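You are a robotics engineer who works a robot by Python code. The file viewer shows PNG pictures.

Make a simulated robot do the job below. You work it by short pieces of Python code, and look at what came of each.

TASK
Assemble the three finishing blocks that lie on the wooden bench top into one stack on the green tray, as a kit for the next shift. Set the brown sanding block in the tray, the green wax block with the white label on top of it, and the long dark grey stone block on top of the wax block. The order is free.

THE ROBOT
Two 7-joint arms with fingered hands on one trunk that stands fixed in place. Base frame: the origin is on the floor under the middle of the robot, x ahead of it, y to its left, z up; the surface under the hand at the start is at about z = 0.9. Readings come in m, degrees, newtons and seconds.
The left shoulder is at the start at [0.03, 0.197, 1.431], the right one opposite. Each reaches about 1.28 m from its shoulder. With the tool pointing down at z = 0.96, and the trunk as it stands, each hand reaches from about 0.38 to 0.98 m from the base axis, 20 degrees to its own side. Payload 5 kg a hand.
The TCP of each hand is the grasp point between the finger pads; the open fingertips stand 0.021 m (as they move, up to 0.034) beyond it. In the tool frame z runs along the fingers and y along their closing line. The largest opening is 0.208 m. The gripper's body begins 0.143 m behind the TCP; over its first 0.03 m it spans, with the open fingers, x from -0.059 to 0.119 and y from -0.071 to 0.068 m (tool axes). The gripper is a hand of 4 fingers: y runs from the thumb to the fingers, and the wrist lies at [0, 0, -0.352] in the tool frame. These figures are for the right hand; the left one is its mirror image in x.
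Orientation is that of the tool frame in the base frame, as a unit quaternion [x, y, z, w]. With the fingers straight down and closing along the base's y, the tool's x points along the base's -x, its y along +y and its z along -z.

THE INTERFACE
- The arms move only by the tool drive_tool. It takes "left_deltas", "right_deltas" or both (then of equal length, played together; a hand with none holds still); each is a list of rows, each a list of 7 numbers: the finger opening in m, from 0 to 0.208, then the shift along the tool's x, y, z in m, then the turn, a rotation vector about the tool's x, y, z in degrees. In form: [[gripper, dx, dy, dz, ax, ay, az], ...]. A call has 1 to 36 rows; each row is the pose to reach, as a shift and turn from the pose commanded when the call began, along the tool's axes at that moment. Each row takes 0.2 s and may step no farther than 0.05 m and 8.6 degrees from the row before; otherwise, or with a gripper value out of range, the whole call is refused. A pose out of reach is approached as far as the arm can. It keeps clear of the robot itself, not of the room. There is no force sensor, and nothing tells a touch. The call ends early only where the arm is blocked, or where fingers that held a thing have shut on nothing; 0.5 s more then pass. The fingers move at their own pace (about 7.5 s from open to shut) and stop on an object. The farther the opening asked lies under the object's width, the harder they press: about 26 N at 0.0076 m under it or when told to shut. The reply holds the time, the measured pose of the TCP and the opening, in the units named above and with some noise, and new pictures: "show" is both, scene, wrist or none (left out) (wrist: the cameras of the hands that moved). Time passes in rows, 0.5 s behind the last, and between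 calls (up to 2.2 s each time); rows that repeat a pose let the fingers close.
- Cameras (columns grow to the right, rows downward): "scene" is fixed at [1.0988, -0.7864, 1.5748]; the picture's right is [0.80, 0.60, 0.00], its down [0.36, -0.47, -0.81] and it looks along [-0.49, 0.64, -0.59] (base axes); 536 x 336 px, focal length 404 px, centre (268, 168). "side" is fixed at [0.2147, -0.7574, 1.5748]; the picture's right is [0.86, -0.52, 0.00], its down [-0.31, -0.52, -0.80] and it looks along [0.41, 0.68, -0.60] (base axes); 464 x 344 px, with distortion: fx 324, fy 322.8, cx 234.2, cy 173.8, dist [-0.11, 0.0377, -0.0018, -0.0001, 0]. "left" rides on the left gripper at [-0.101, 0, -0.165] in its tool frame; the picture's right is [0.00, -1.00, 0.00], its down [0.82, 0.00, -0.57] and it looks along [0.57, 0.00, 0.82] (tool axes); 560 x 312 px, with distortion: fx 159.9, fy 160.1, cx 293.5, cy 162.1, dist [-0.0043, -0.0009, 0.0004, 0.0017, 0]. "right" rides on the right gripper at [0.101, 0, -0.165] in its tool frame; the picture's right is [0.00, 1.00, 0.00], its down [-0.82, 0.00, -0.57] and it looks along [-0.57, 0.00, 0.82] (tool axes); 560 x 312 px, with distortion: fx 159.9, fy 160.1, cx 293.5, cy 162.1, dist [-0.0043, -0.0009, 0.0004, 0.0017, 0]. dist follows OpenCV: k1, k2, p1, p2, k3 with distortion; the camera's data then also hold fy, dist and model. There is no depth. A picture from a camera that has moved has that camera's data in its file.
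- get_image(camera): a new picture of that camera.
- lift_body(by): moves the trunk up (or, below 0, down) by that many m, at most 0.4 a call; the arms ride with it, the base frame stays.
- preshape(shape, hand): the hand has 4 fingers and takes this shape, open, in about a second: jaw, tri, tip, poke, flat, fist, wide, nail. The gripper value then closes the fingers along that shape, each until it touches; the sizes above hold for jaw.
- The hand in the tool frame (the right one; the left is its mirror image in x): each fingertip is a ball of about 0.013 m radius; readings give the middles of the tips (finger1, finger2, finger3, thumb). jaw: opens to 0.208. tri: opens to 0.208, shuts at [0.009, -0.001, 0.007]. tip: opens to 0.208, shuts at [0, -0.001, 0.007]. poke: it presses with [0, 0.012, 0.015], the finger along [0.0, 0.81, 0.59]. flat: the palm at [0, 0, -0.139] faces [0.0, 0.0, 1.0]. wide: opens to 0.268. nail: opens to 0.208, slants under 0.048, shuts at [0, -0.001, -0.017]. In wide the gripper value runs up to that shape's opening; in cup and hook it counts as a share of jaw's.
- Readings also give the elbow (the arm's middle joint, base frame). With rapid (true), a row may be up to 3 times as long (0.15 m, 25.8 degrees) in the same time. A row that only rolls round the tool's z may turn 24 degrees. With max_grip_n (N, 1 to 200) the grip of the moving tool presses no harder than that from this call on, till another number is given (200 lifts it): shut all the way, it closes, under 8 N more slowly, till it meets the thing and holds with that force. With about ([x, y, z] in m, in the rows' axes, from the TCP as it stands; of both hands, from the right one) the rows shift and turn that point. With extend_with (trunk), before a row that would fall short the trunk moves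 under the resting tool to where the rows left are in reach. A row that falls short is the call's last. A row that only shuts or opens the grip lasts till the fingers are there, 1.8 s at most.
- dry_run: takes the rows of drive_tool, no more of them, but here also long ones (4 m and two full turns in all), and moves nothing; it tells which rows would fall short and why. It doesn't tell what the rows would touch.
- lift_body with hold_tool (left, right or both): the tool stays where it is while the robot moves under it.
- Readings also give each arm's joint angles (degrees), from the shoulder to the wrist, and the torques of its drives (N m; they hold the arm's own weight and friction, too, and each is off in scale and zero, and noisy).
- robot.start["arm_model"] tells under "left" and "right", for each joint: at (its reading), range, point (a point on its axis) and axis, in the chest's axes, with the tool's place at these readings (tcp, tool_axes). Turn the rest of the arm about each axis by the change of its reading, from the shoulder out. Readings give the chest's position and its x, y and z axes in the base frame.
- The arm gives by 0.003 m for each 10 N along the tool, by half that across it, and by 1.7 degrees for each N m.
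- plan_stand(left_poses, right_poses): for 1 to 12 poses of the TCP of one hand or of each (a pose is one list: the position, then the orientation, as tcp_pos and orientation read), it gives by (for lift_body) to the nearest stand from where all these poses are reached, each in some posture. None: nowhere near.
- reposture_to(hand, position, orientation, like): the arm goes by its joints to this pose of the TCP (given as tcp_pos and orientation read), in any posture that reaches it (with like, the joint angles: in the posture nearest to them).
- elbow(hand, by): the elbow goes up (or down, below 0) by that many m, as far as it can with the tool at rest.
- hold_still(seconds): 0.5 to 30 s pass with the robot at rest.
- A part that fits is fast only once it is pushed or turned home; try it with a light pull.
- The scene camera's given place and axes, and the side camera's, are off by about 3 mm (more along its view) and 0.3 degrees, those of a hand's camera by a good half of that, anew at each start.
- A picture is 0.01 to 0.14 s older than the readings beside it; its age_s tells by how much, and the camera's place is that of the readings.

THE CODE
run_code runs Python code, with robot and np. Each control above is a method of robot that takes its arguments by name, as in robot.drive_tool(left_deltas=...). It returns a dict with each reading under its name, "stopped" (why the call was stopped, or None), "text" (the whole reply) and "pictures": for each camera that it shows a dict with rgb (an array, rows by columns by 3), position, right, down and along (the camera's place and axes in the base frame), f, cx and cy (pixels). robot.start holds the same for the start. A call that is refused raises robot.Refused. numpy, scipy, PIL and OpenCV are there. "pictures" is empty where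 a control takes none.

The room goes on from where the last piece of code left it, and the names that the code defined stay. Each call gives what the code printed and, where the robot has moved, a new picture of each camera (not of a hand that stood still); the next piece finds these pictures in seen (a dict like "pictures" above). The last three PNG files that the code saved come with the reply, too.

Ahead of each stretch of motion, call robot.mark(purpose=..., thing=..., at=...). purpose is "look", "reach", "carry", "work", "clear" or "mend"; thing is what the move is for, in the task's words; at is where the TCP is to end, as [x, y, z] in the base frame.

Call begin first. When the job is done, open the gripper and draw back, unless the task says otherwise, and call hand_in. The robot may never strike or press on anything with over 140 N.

Request:
begin()

```text
The code runs in /workdir/runs/start0.
t: 0.0
left_tcp_pos: [0.76, 0.2292, 1.2]
left_orientation: [0.0, 1.0, 0.0, 0.0]
left_width: 0.2077
left_shape: jaw
left_fingertips: [[-0.0367, 0.1171, 0.0082], [0.0002, 0.1165, 0.0083], [0.0374, 0.1174, 0.0081], [-0.0002, -0.1204, 0.0058]]
left_joint angles: [-6.0, 39.3, -7.7, 85.5, -18.3, 56.6, 100.3]
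left_joint torques: [-16.05, -47.69, 3.02, -16.73, -0.58, -0.68, -1.1]
left_elbow: [0.3656, 0.2876, 1.764]
right_tcp_pos: [0.7027, -0.3779, 1.1401]
right_orientation: [0.0, 1.0, -0.001, -0.001]
right_width: 0.2078
right_shape: jaw
right_fingertips: [[0.0364, 0.116, 0.0092], [0.0001, 0.1161, 0.009], [-0.0374, 0.1158, 0.0082], [0.0002, -0.1192, 0.0058]]
right_joint angles: [15.0, 35.2, 3.5, 93.4, -28.5, 50.4, -84.1]
right_joint torques: [-24.82, -63.49, 11.81, -20.07, 0.26, 0.4, -0.13]
right_elbow: [0.3284, -0.3941, 1.7466]
trunk travel left (down, up): [-0.283, 0.207]
chest position: [0.0069, -0.0006, 1.4297]
chest axes: [[1.0, 0.0, -0.0045], [0.0, 1.0, 0.0005], [0.0045, -0.0005, 1.0]]
at 0 s; pictures: scene, right, left, side
```

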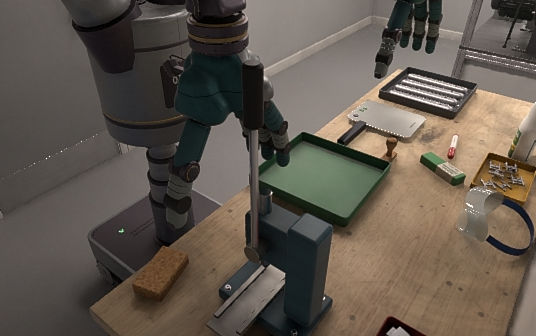

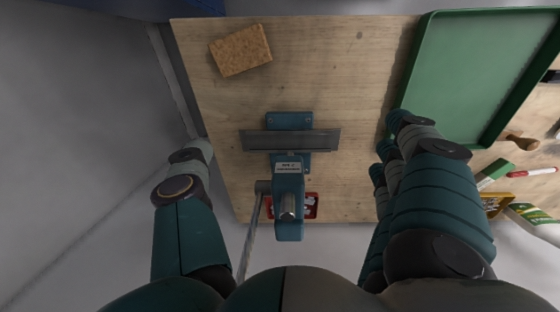

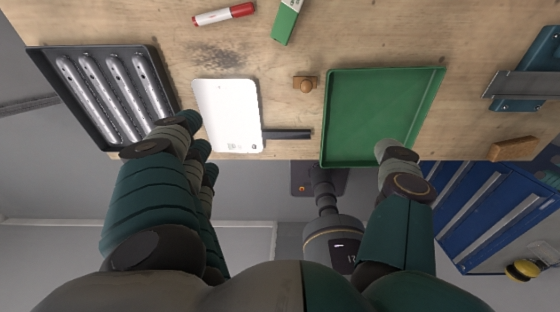

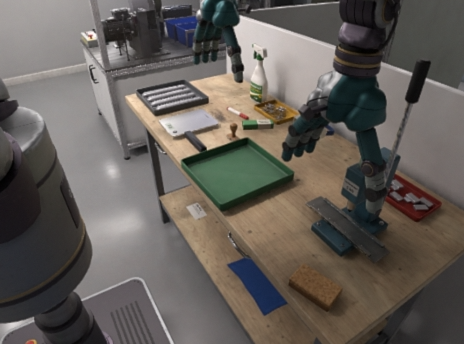

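```python
from PIL import Image
import cv2, json
S=robot.start
print(S.keys())
for k,p in S['pictures'].items():
    print(k,{a:(b if a!='rgb' else b.shape) for a,b in p.items()})
def save(p,name,box=None,s=3):
    im=Image.fromarray(p['rgb'] if isinstance(p,dict) else p)
    if box: im=im.crop(box)
    im=im.resize((int(im.width*s),int(im.height*s)),Image.BICUBIC); im.save(name)
P0=S['pictures']
save(P0['scene'],'a.png');save(P0['side'],'b.png');save(P0['right'],'c.png')
print(S['arm_model'])
```

```text
dict_keys(['stopped', 'text', 't', 'left_tcp_pos', 'left_orientation', 'left_width', 'left_shape', 'left_fingertips', 'left_joint angles', 'left_joint torques', 'left_elbow', 'right_tcp_pos', 'right_orientation', 'right_width', 'right_shape', 'right_fingertips', 'right_joint angles', 'right_joint torques', 'right_elbow', 'trunk travel left (down, up)', 'chest position', 'chest axes', 'pictures', 'arm_model'])
scene {'position': array([ 1.0988, -0.7864,  1.5748]), 'right': array([0.7986, 0.6019, 0.    ]), 'down': array([ 0.3551, -0.4711, -0.8074]), 'along': array([-0.486 ,  0.6448, -0.59  ]), 'f': 403.5, 'cx': 268.0, 'cy': 168.0, 'age_s': 0.046, 'rgb': (336, 536, 3)}
right {'position': array([ 0.6026, -0.3791,  1.3045]), 'right': array([5.5e-03, 1.0e+00, 8.0e-04]), 'down': array([ 0.8207, -0.005 ,  0.5714]), 'along': array([ 0.5714, -0.0025, -0.8207]), 'f': 159.9, 'cx': 293.5, 'cy': 162.1, 'fy': 160.1, 'dist': array([-0.0043, -0.0009,  0.0004,  0.0017,  0.    ]), 'model': 'radial', 'age_s': 0.024, 'rgb': (312, 560, 3)}
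left {'position': array([0.8606, 0.2299, 1.3646]), 'right': array([ 5.e-03, -1.e+00, -9.e-04]), 'down': array([-0.8201, -0.0047,  0.5723]), 'along': array([-0.5722, -0.002 , -0.8201]), 'f': 159.9, 'cx': 293.5, 'cy': 162.1, 'fy': 160.1, 'dist': array([-0.0043, -0.0009,  0.0004,  0.0017,  0.    ]), 'model': 'radial', 'age_s': 0.023, 'rgb': (312, 560, 3)}
side {'position': array([ 0.2147, -0.7574,  1.5748]), 'right': array([ 0.8552, -0.5183,  0.    ]), 'down': array([-0.3126, -0.5157, -0.7977]), 'along': array([ 0.4135,  0.6822, -0.603 ]), 'f': 324.0, 'cx': 234.2, 'cy': 173.8, 'fy': 322.8, 'dist': array([-1.10e-01,  3.77e-02, -1.80e-03, -1.00e-04,  0.00e+00]), 'model': 'radial', 'age_s': 0.051, 'rgb': (344, 464, 3)}
{'left': {'at': [-6.0, 39.28, -7.71, 85.54, -18.27, 56.61, 100.26], 'range': [[-129.0, 129.0], [-84.0, 118.0], [-147.0, 147.0], [2.0, 147.0], [-164.0, 164.0], [-115.0, 115.0], [-172.0, 172.0]], 'point': [[0.0243, 0.1365, -0.1654], [0.0236, 0.1976, 0.0017], [0.1135, 0.2268, 0.1097], [0.3568, 0.2879, 0.3357], [0.4978, 0.2762, 0.2932], [0.7458, 0.2314, 0.13], [0.7464, 0.2314, 0.06]], 'axis': [[-0.0042, 0.3434, 0.9392], [0.106, 0.9341, -0.341], [-0.6263, -0.2037, -0.7525], [0.0014, 0.965, -0.2623], [-0.826, 0.149, 0.5437], [0.1781, 0.984, 0.0009], [-0.0081, 0.0006, 1.0]], 'slides': [False, False, False, False, False, False, False], 'tcp': [0.7487, 0.2312, -0.2222], 'tool_axes': [[-1.0, 0.0, -0.0081], [0.0, 1.0, -0.0006], [0.0081, -0.0006, -1.0]]}, 'right': {'at': [15.0, 35.23, 3.52, 93.41, -28.48, 50.42, -84.07], 'range': [[-129.0, 129.0], [-84.0, 118.0], [-147.0, 147.0], [2.0, 147.0], [-164.0, 164.0], [-115.0, 115.0], [-172.0, 172.0]], 'point': [[0.0243, -0.1352, -0.1653], [0.0236, -0.1961, 0.0019], [0.1031, -0.2564, 0.1051], [0.3234, -0.3947, 0.3204], [0.4583, -0.4014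, 0.2606], [0.69, -0.3776, 0.0711], [0.6906, -0.3776, 0.0011]], 'axis': [[0.0042, 0.3424, -0.9396], [0.2574, 0.9075, 0.3319], [0.554, -0.42, 0.7188], [0.2083, 0.9059, 0.3688], [0.7716, 0.0795, -0.6311], [-0.1035, 0.9946, -0.0013], [0.008, -0.0004, -1.0]], 'slides': [False, False, False, False, False, False, False], 'tcp': [0.6928, -0.3777, -0.281], 'tool_axes': [[-1.0, -0.0001, -0.008], [-0.0001, 1.0, -0.0004], [0.008, -0.0004, -1.0]]}}
at 0 s; pictures: a.png, b.png, c.png
```

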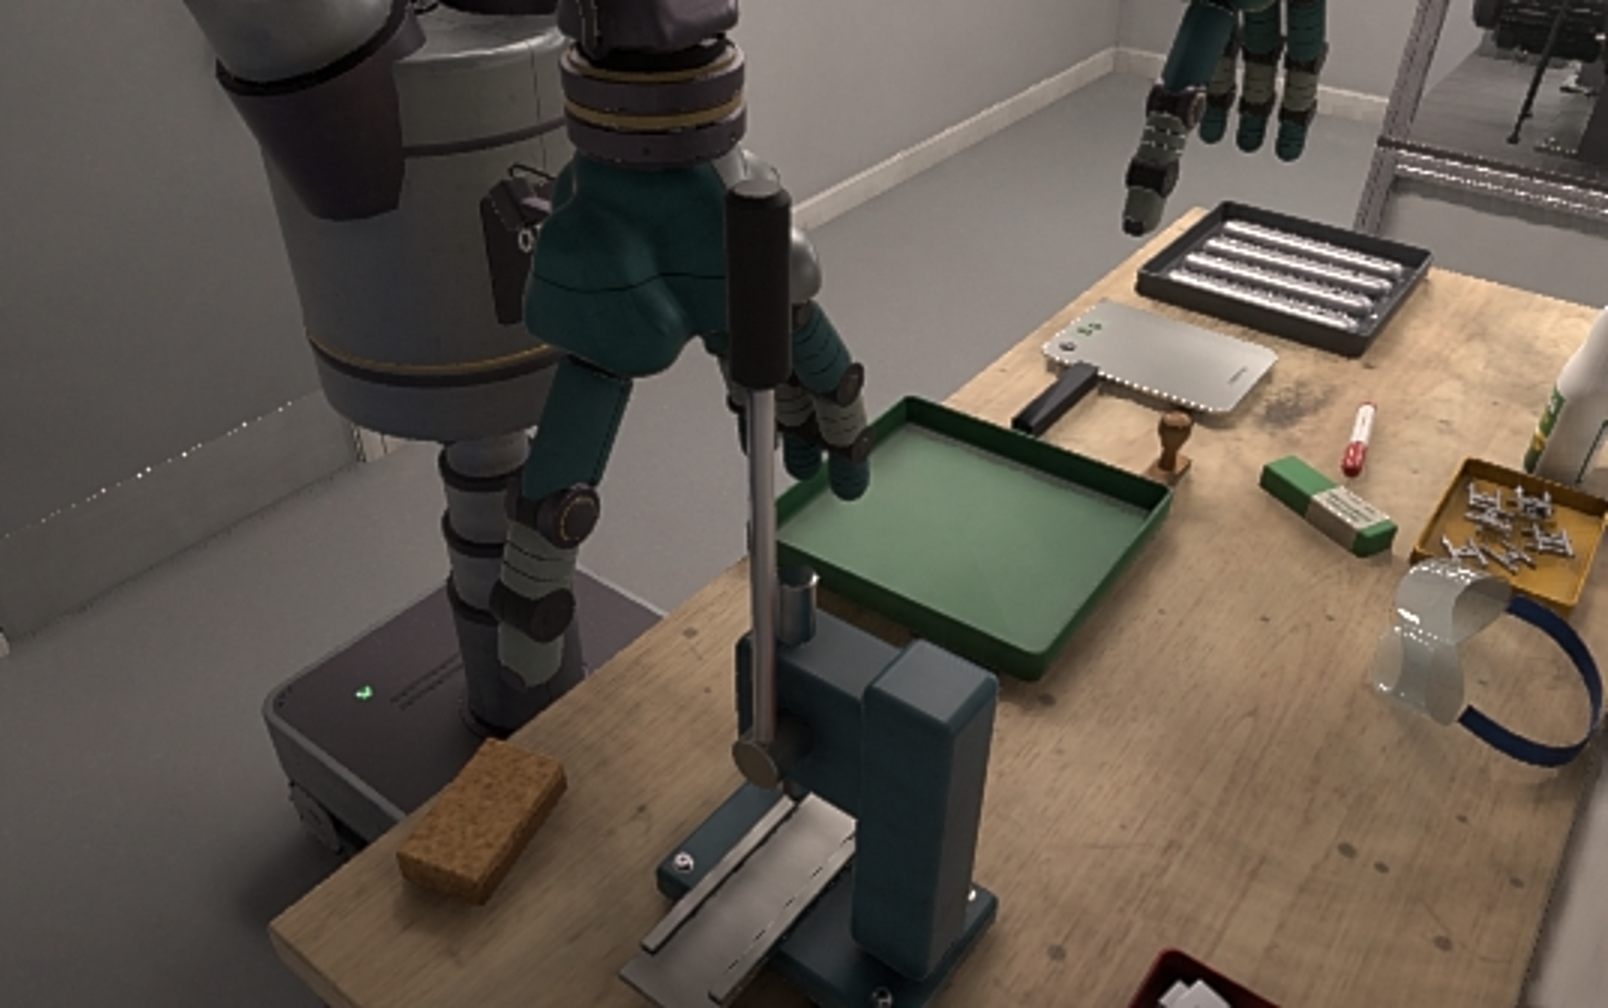

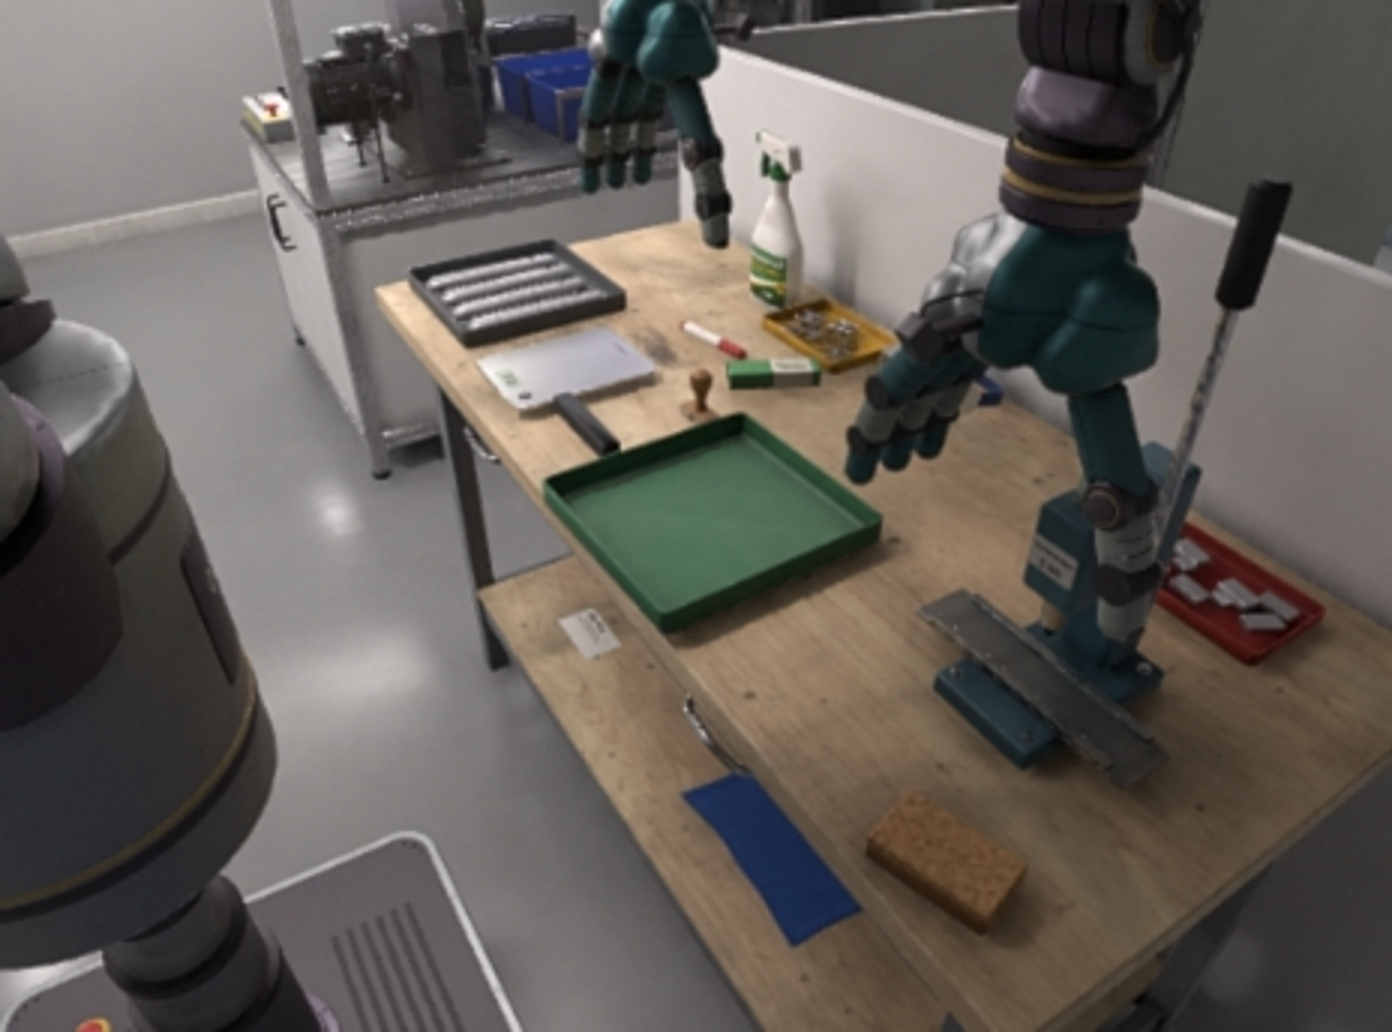

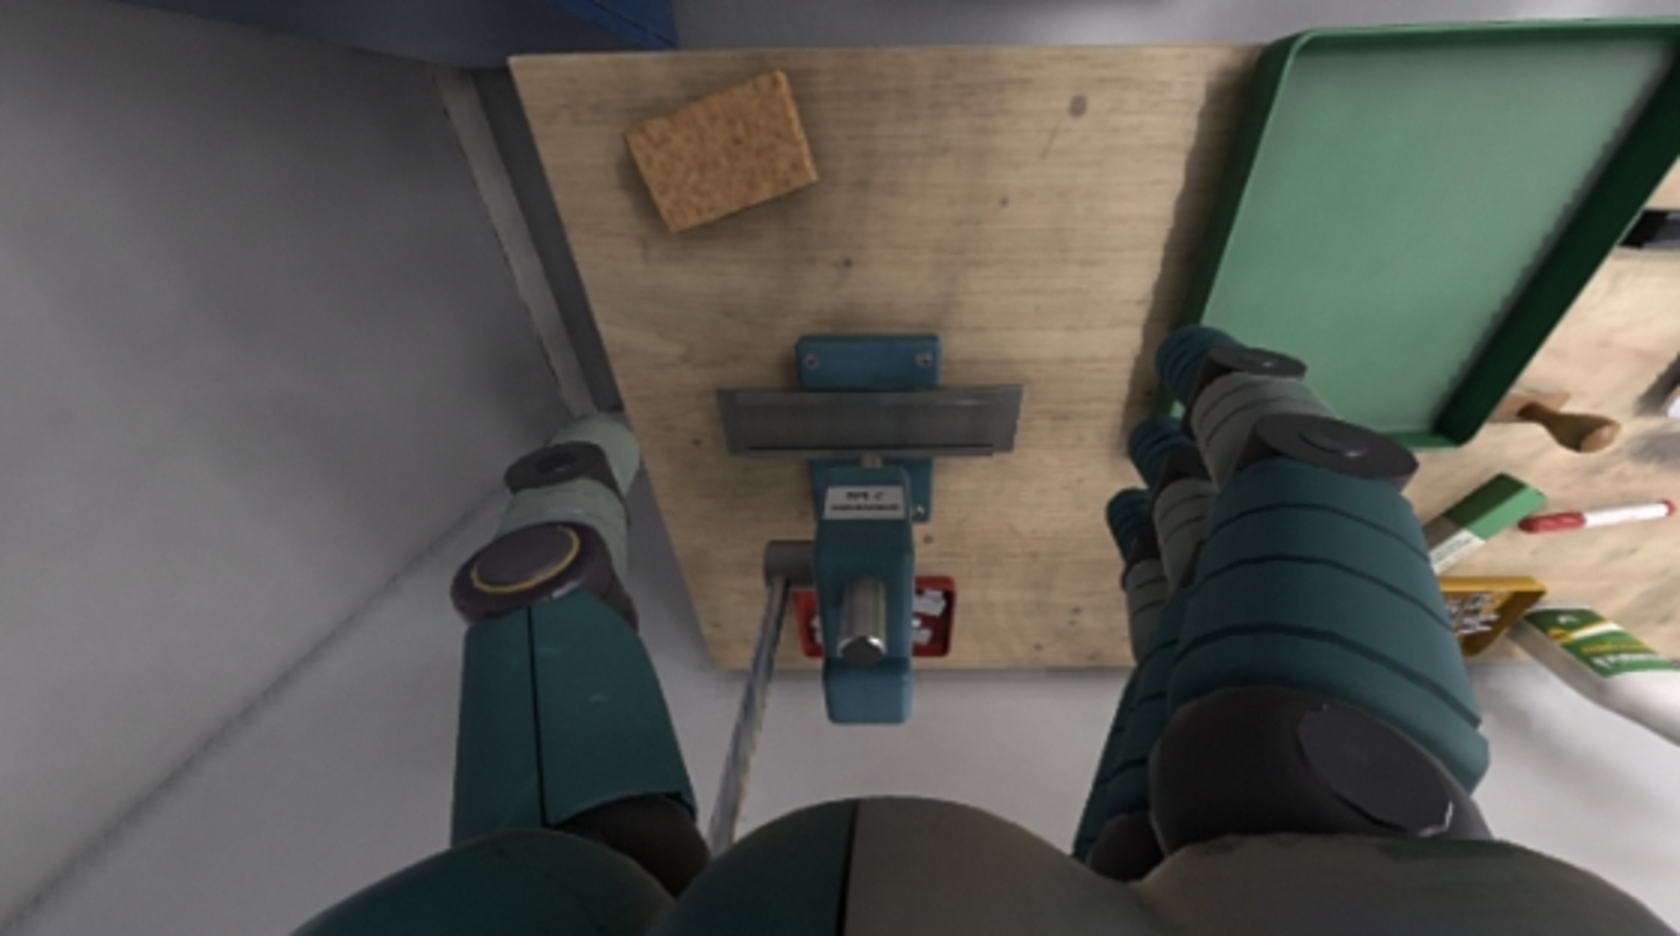

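```python
save(P0['scene'],'a.png',(320,85,480,195),9);save(P0['side'],'b.png',(150,95,290,175),10);save(P0['left'],'c.png',(170,0,460,180),5.5)
```

```text
at 0 s; pictures: a.png, b.png, c.png
```

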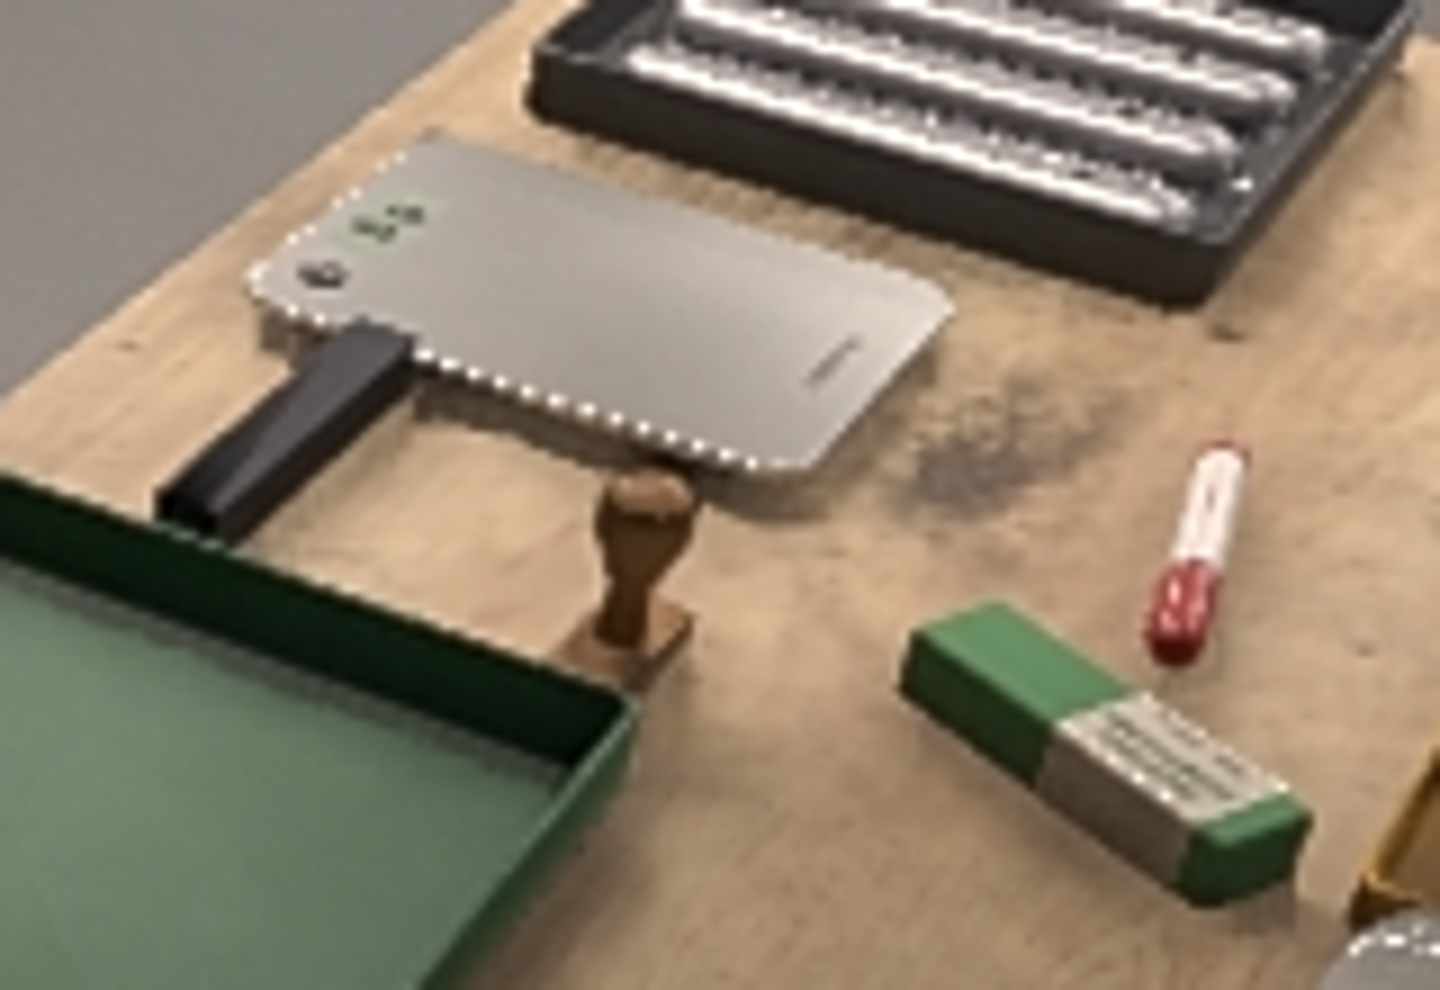

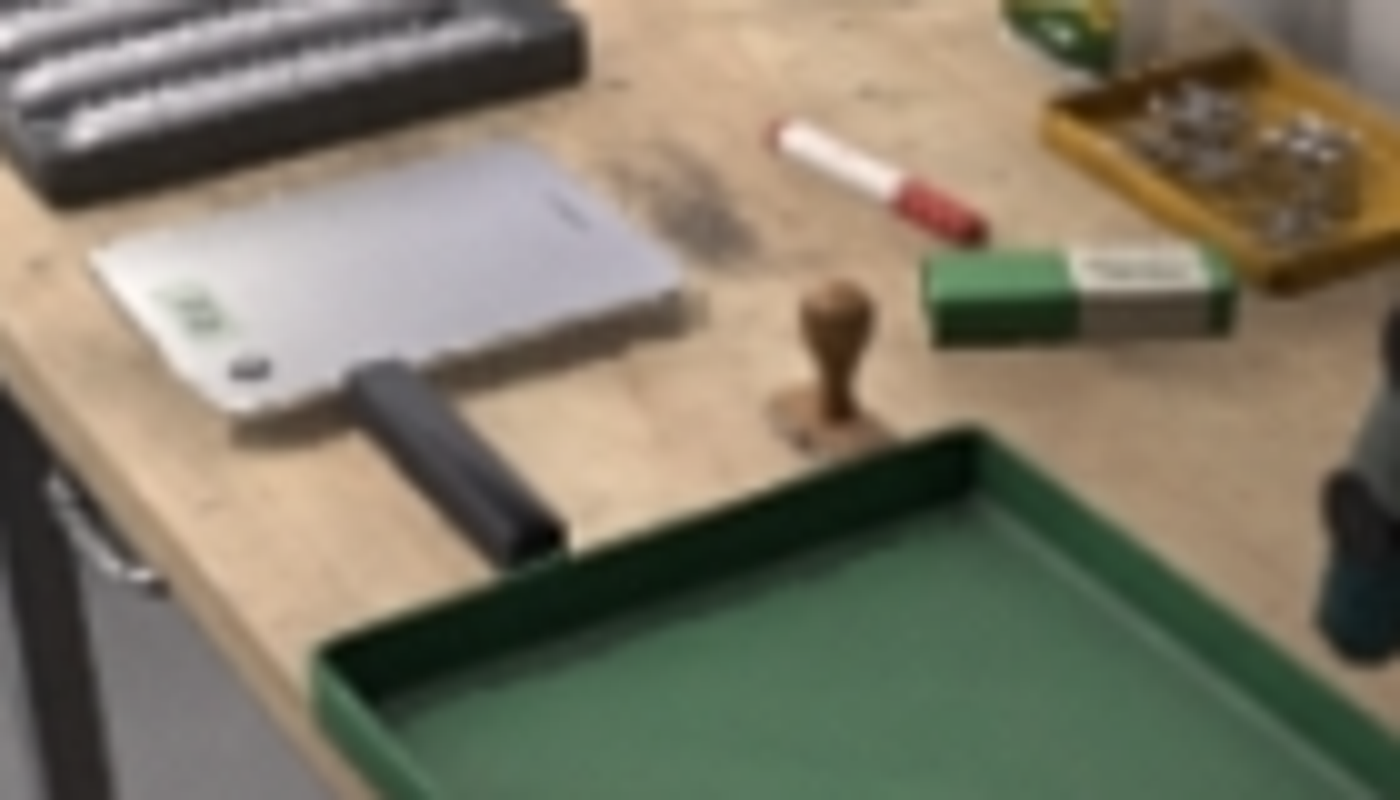

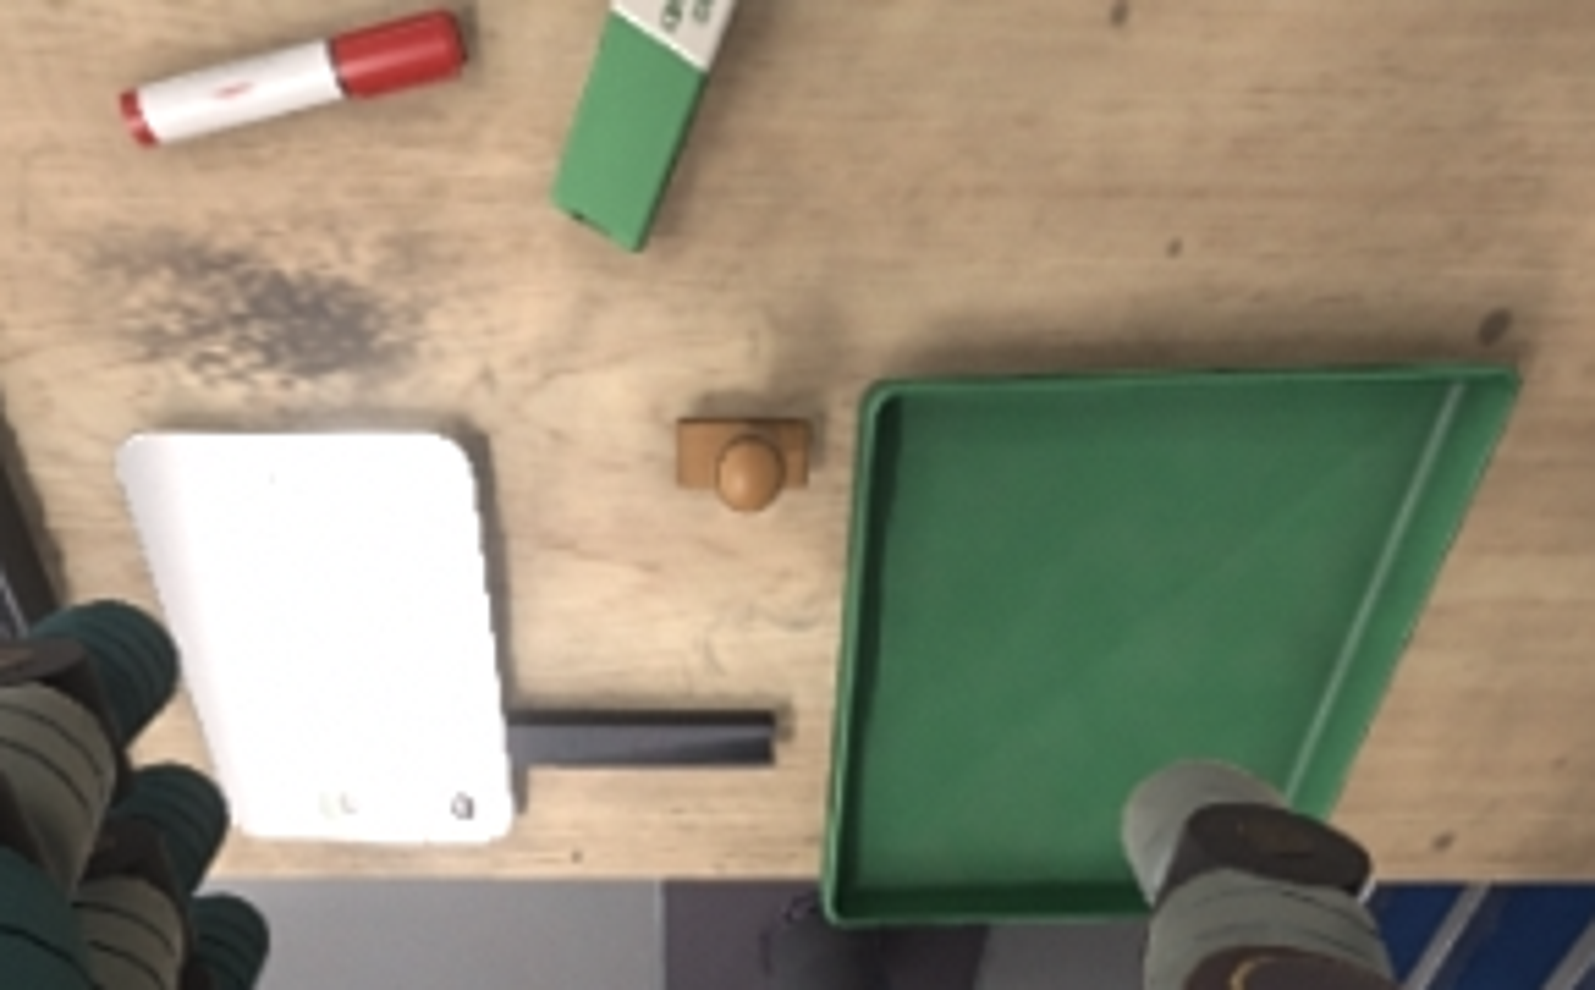

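```python
from scipy.spatial.transform import Rotation as Rot, Slerp
from scipy.optimize import least_squares
def K(p): return np.array([[p['f'],0,p['cx']],[0,p.get('fy',p['f']),p['cy']],[0,0,1.]])
def Rc(p): return np.array([p['right'],p['down'],p['along']])
def D(p): return np.array(p.get('dist',np.zeros(5)),float)
def proj(p,X):
    X=np.atleast_2d(np.array(X,float)); Xc=(X-p['position'])@Rc(p).T
    uv,_=cv2.projectPoints(Xc,np.zeros(3),np.zeros(3),K(p),D(p)); return uv[:,0]
def ray(p,uv):
    n=cv2.undistortPoints(np.array([[uv]],float),K(p),D(p))[0,0]
    d=Rc(p).T@np.array([n[0],n[1],1]); return d/np.linalg.norm(d)
def onz(p,uv,z):
    d=ray(p,uv); return p['position']+d*(z-p['position'][2])/d[2]
def tri(obs):
    A=np.zeros((3,3));b=np.zeros(3)
    for p,uv in obs:
        d=ray(p,uv);M=np.eye(3)-np.outer(d,d);A+=M;b+=M@p['position']
    X=np.linalg.solve(A,b)
    return X.round(4),[ (proj(p,X)[0]-uv).round(1) for p,uv in obs]
def grab(cam):
    r=robot.get_image(camera=cam)
    return r['pictures'][cam]
def avg(cam,n=6):
    ps=[grab(cam) for i in range(n)]
    p=dict(ps[0]);p['rgb']=np.mean([q['rgb'].astype(float) for q in ps],0).round().astype(np.uint8)
    for k in ['position','right','down','along']: p[k]=np.mean([q[k] for q in ps],0)
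    return p
A={c:avg(c,8) for c in ['scene','side','left','right']}
from PIL import ImageDraw
def view(p,name,box,s,pts=None,lines=None,gamma=1.0,grid=True):
    a=(255*(p['rgb']/255.)**gamma).astype(np.uint8)
    im=Image.fromarray(a).crop(box); im=im.resize((int(im.width*s),int(im.height*s)),Image.BICUBIC)
    d=ImageDraw.Draw(im)
    T=lambda uv:((uv[0]-box[0]+OFF)*s,(uv[1]-box[1]+OFF)*s)
    if grid:
        st=10 if s>=5 else 20
        for u in range((box[0]//st+1)*st,box[2],st):
            x=T((u,0))[0]; d.line([(x,0),(x,8)],fill='yellow'); d.text((x+2,8),str(u),fill='yellow')
        for v in range((box[1]//st+1)*st,box[3],st):
            y=T((0,v))[1]; d.line([(0,y),(8,y)],fill='yellow'); d.text((10,y-4),str(v),fill='yellow')
    if pts is not None:
        for uv in proj(p,pts):
            x,y=T(uv); d.ellipse([x-3,y-3,x+3,y+3],outline='red')
    if lines is not None:
        for a_,b_ in lines:
            uv=proj(p,[a_,b_]); d.line([T(uv[0]),T(uv[1])],fill='red')
    if name: im.save(name)
    return im
OFF=0.5
view(A['scene'],'a.png',(120,235,200,315),14);view(A['side'],'b.png',(275,250,355,325),14);view(A['right'],'c.png',(195,10,285,90),14)
for c in A: print(c,A[c]['position'],A[c]['along'])
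```

```text
scene [ 1.0988 -0.7864  1.5748] [-0.486   0.6448 -0.59  ]
side [ 0.2147 -0.7574  1.5748] [ 0.4135  0.6822 -0.603 ]
left [0.8606 0.2299 1.3646] [-0.5722 -0.002  -0.8201]
right [ 0.6026 -0.3791  1.3045] [ 0.5714 -0.0025 -0.8207]
at 0 s; pictures: a.png, b.png, c.png
```

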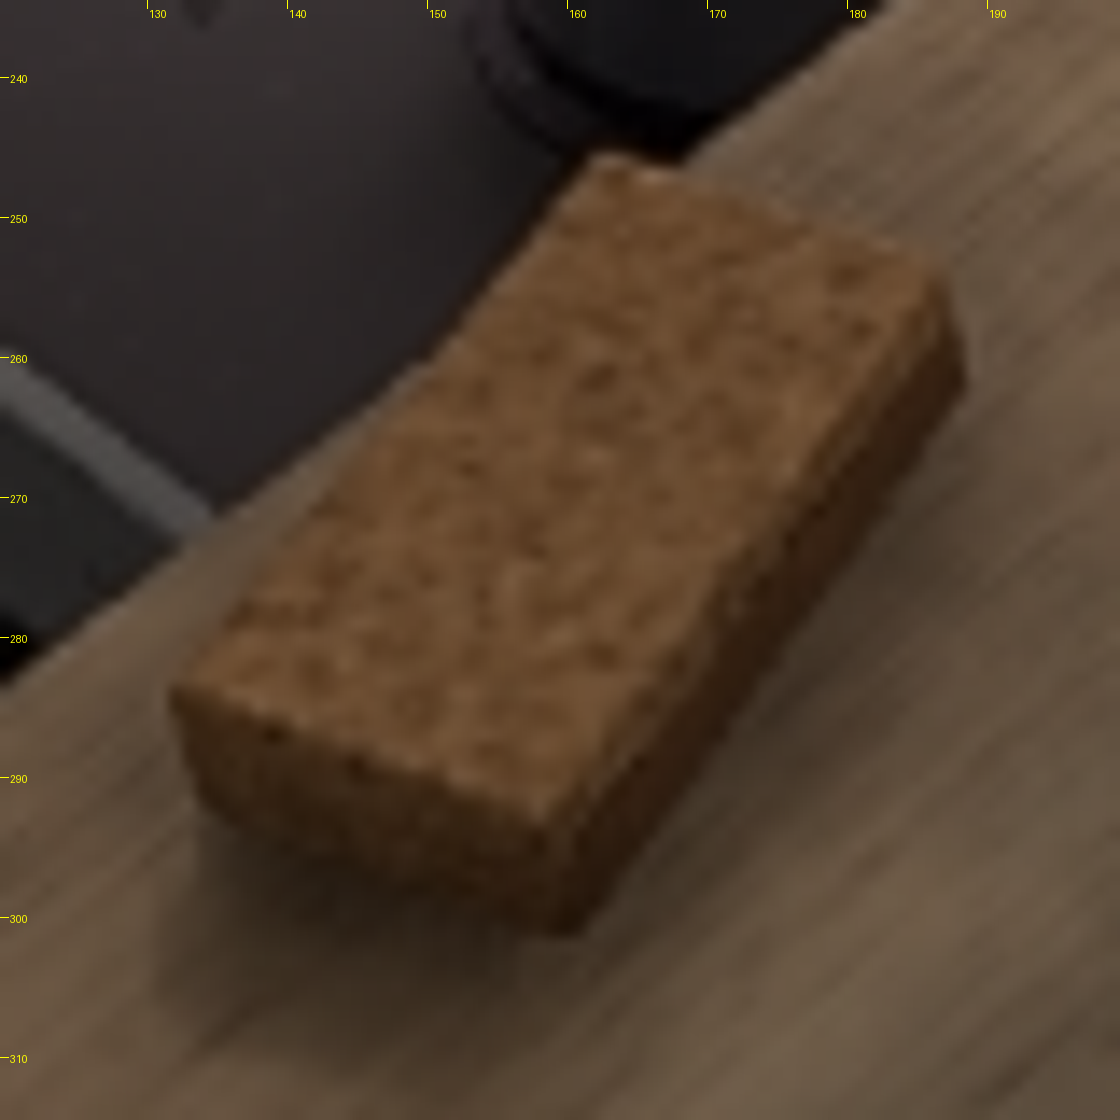

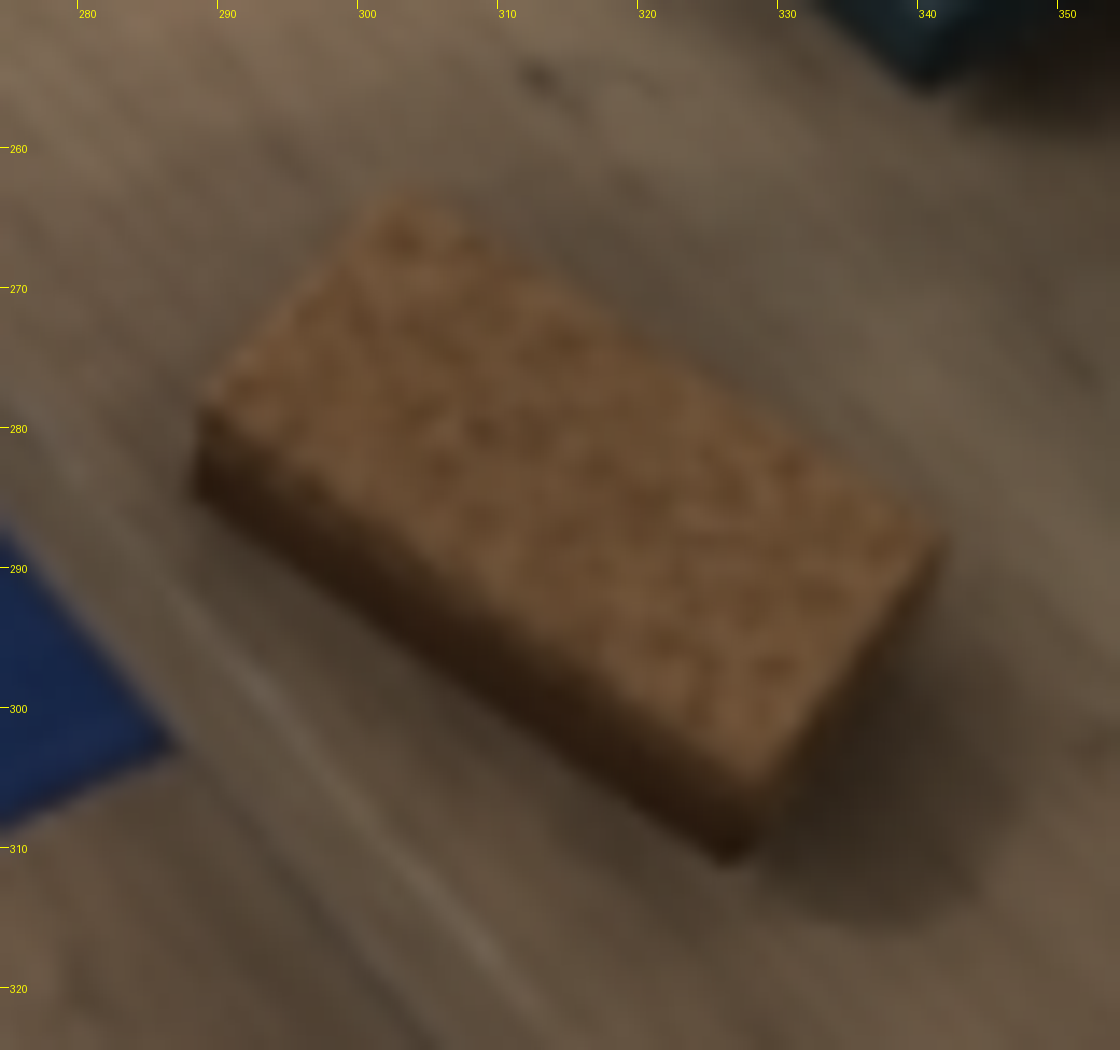

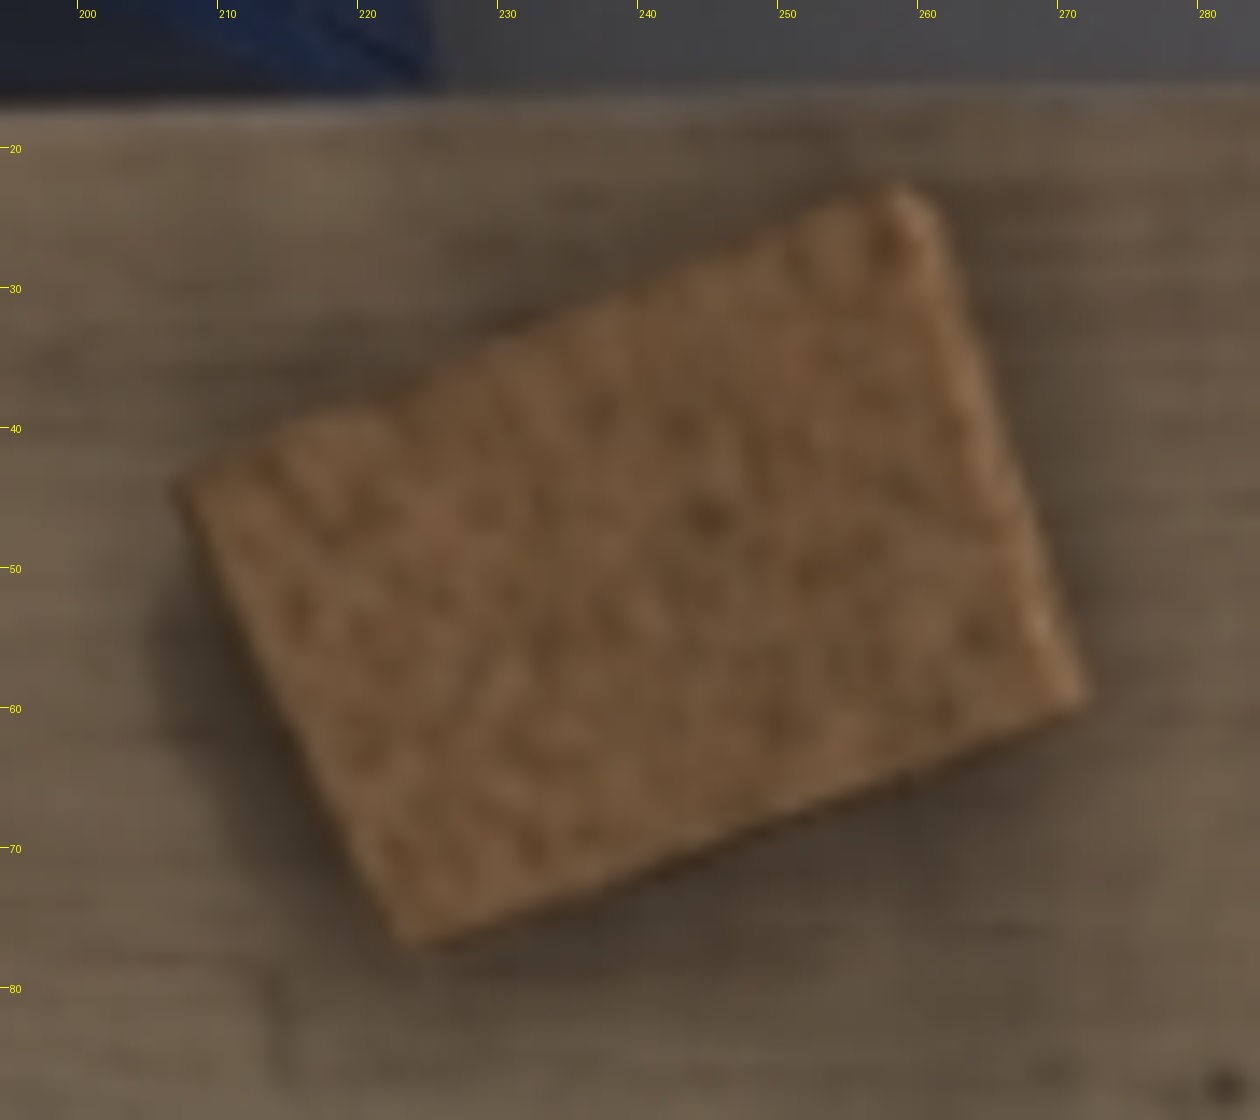

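```python
for c in A: print(c,A[c]['rgb'].mean(),P0[c]['rgb'].mean(),grab(c)['rgb'].mean())
def px(box,s,x,y): return np.array([box[0]+x/s-OFF,box[1]+y/s-OFF])
bs,bd,br=(120,235),(275,250),(195,10)
cs={'near_left':((595,148),(200,400),(915,180)),'far_left':((945,258),(405,180),(1092,705)),'far_right':((555,835),(950,535),(405,955)),'near_right':((168,688),(755,795),(172,485))}
for k,(a,b,c) in cs.items():
    print(k,tri([(A['scene'],px(bs,14,*a)),(A['side'],px(bd,14,*b)),(A['right'],px(br,14,*c))]))
print('spot',tri([(A['scene'],px(bs,14,598,378)),(A['side'],px(bd,14,480,432)),(A['right'],px(br,14,710,518))]))
print('knot',tri([(A['side'],px(bd,14,537,77)),(A['right'],px(br,14,1225,1085))]))
view(A['scene'],'a.png',(0,0,536,336),3);view(A['side'],'b.png',(0,0,464,344),3);view(A['left'],'c.png',(0,0,560,312),3)
```

```text
scene 87.45019137941246 87.44887356372898 87.44891243188817
side 94.28651263031276 94.28624114541566 94.28503408179631
left 101.01727525946276 107.29119543650793 99.38476800976801
right 82.89441391941392 89.50210813492063 84.3034645909646
near_left (array([ 0.5569, -0.4408,  0.9291]), [array([1.4, 0.2]), array([ 0.3, -0.2]), array([-1.2, -2.2])])
far_left (array([ 0.6151, -0.4233,  0.9289]), [array([ 1.4, -0.1]), array([-0.2, -0.1]), array([-1.3, -1. ])])
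far_right (array([ 0.6461, -0.5277,  0.9271]), [array([ 0.9, -0.1]), array([ 0.4, -0. ]), array([-0.5, -0.9])])
near_right (array([ 0.5865, -0.5449,  0.928 ]), [array([1.1, 0.6]), array([ 0.8, -0.5]), array([-1. , -2.5])])
spot (array([ 0.5922, -0.4718,  0.9302]), [array([1.1, 0.1]), array([ 0.6, -0.1]), array([-0.7, -1.7])])
knot (array([ 0.6702, -0.4051,  0.9013]), [array([ 0.5, -0. ]), array([ 0.3, -0.5])])
at 0 s; pictures: a.png, b.png, c.png
```

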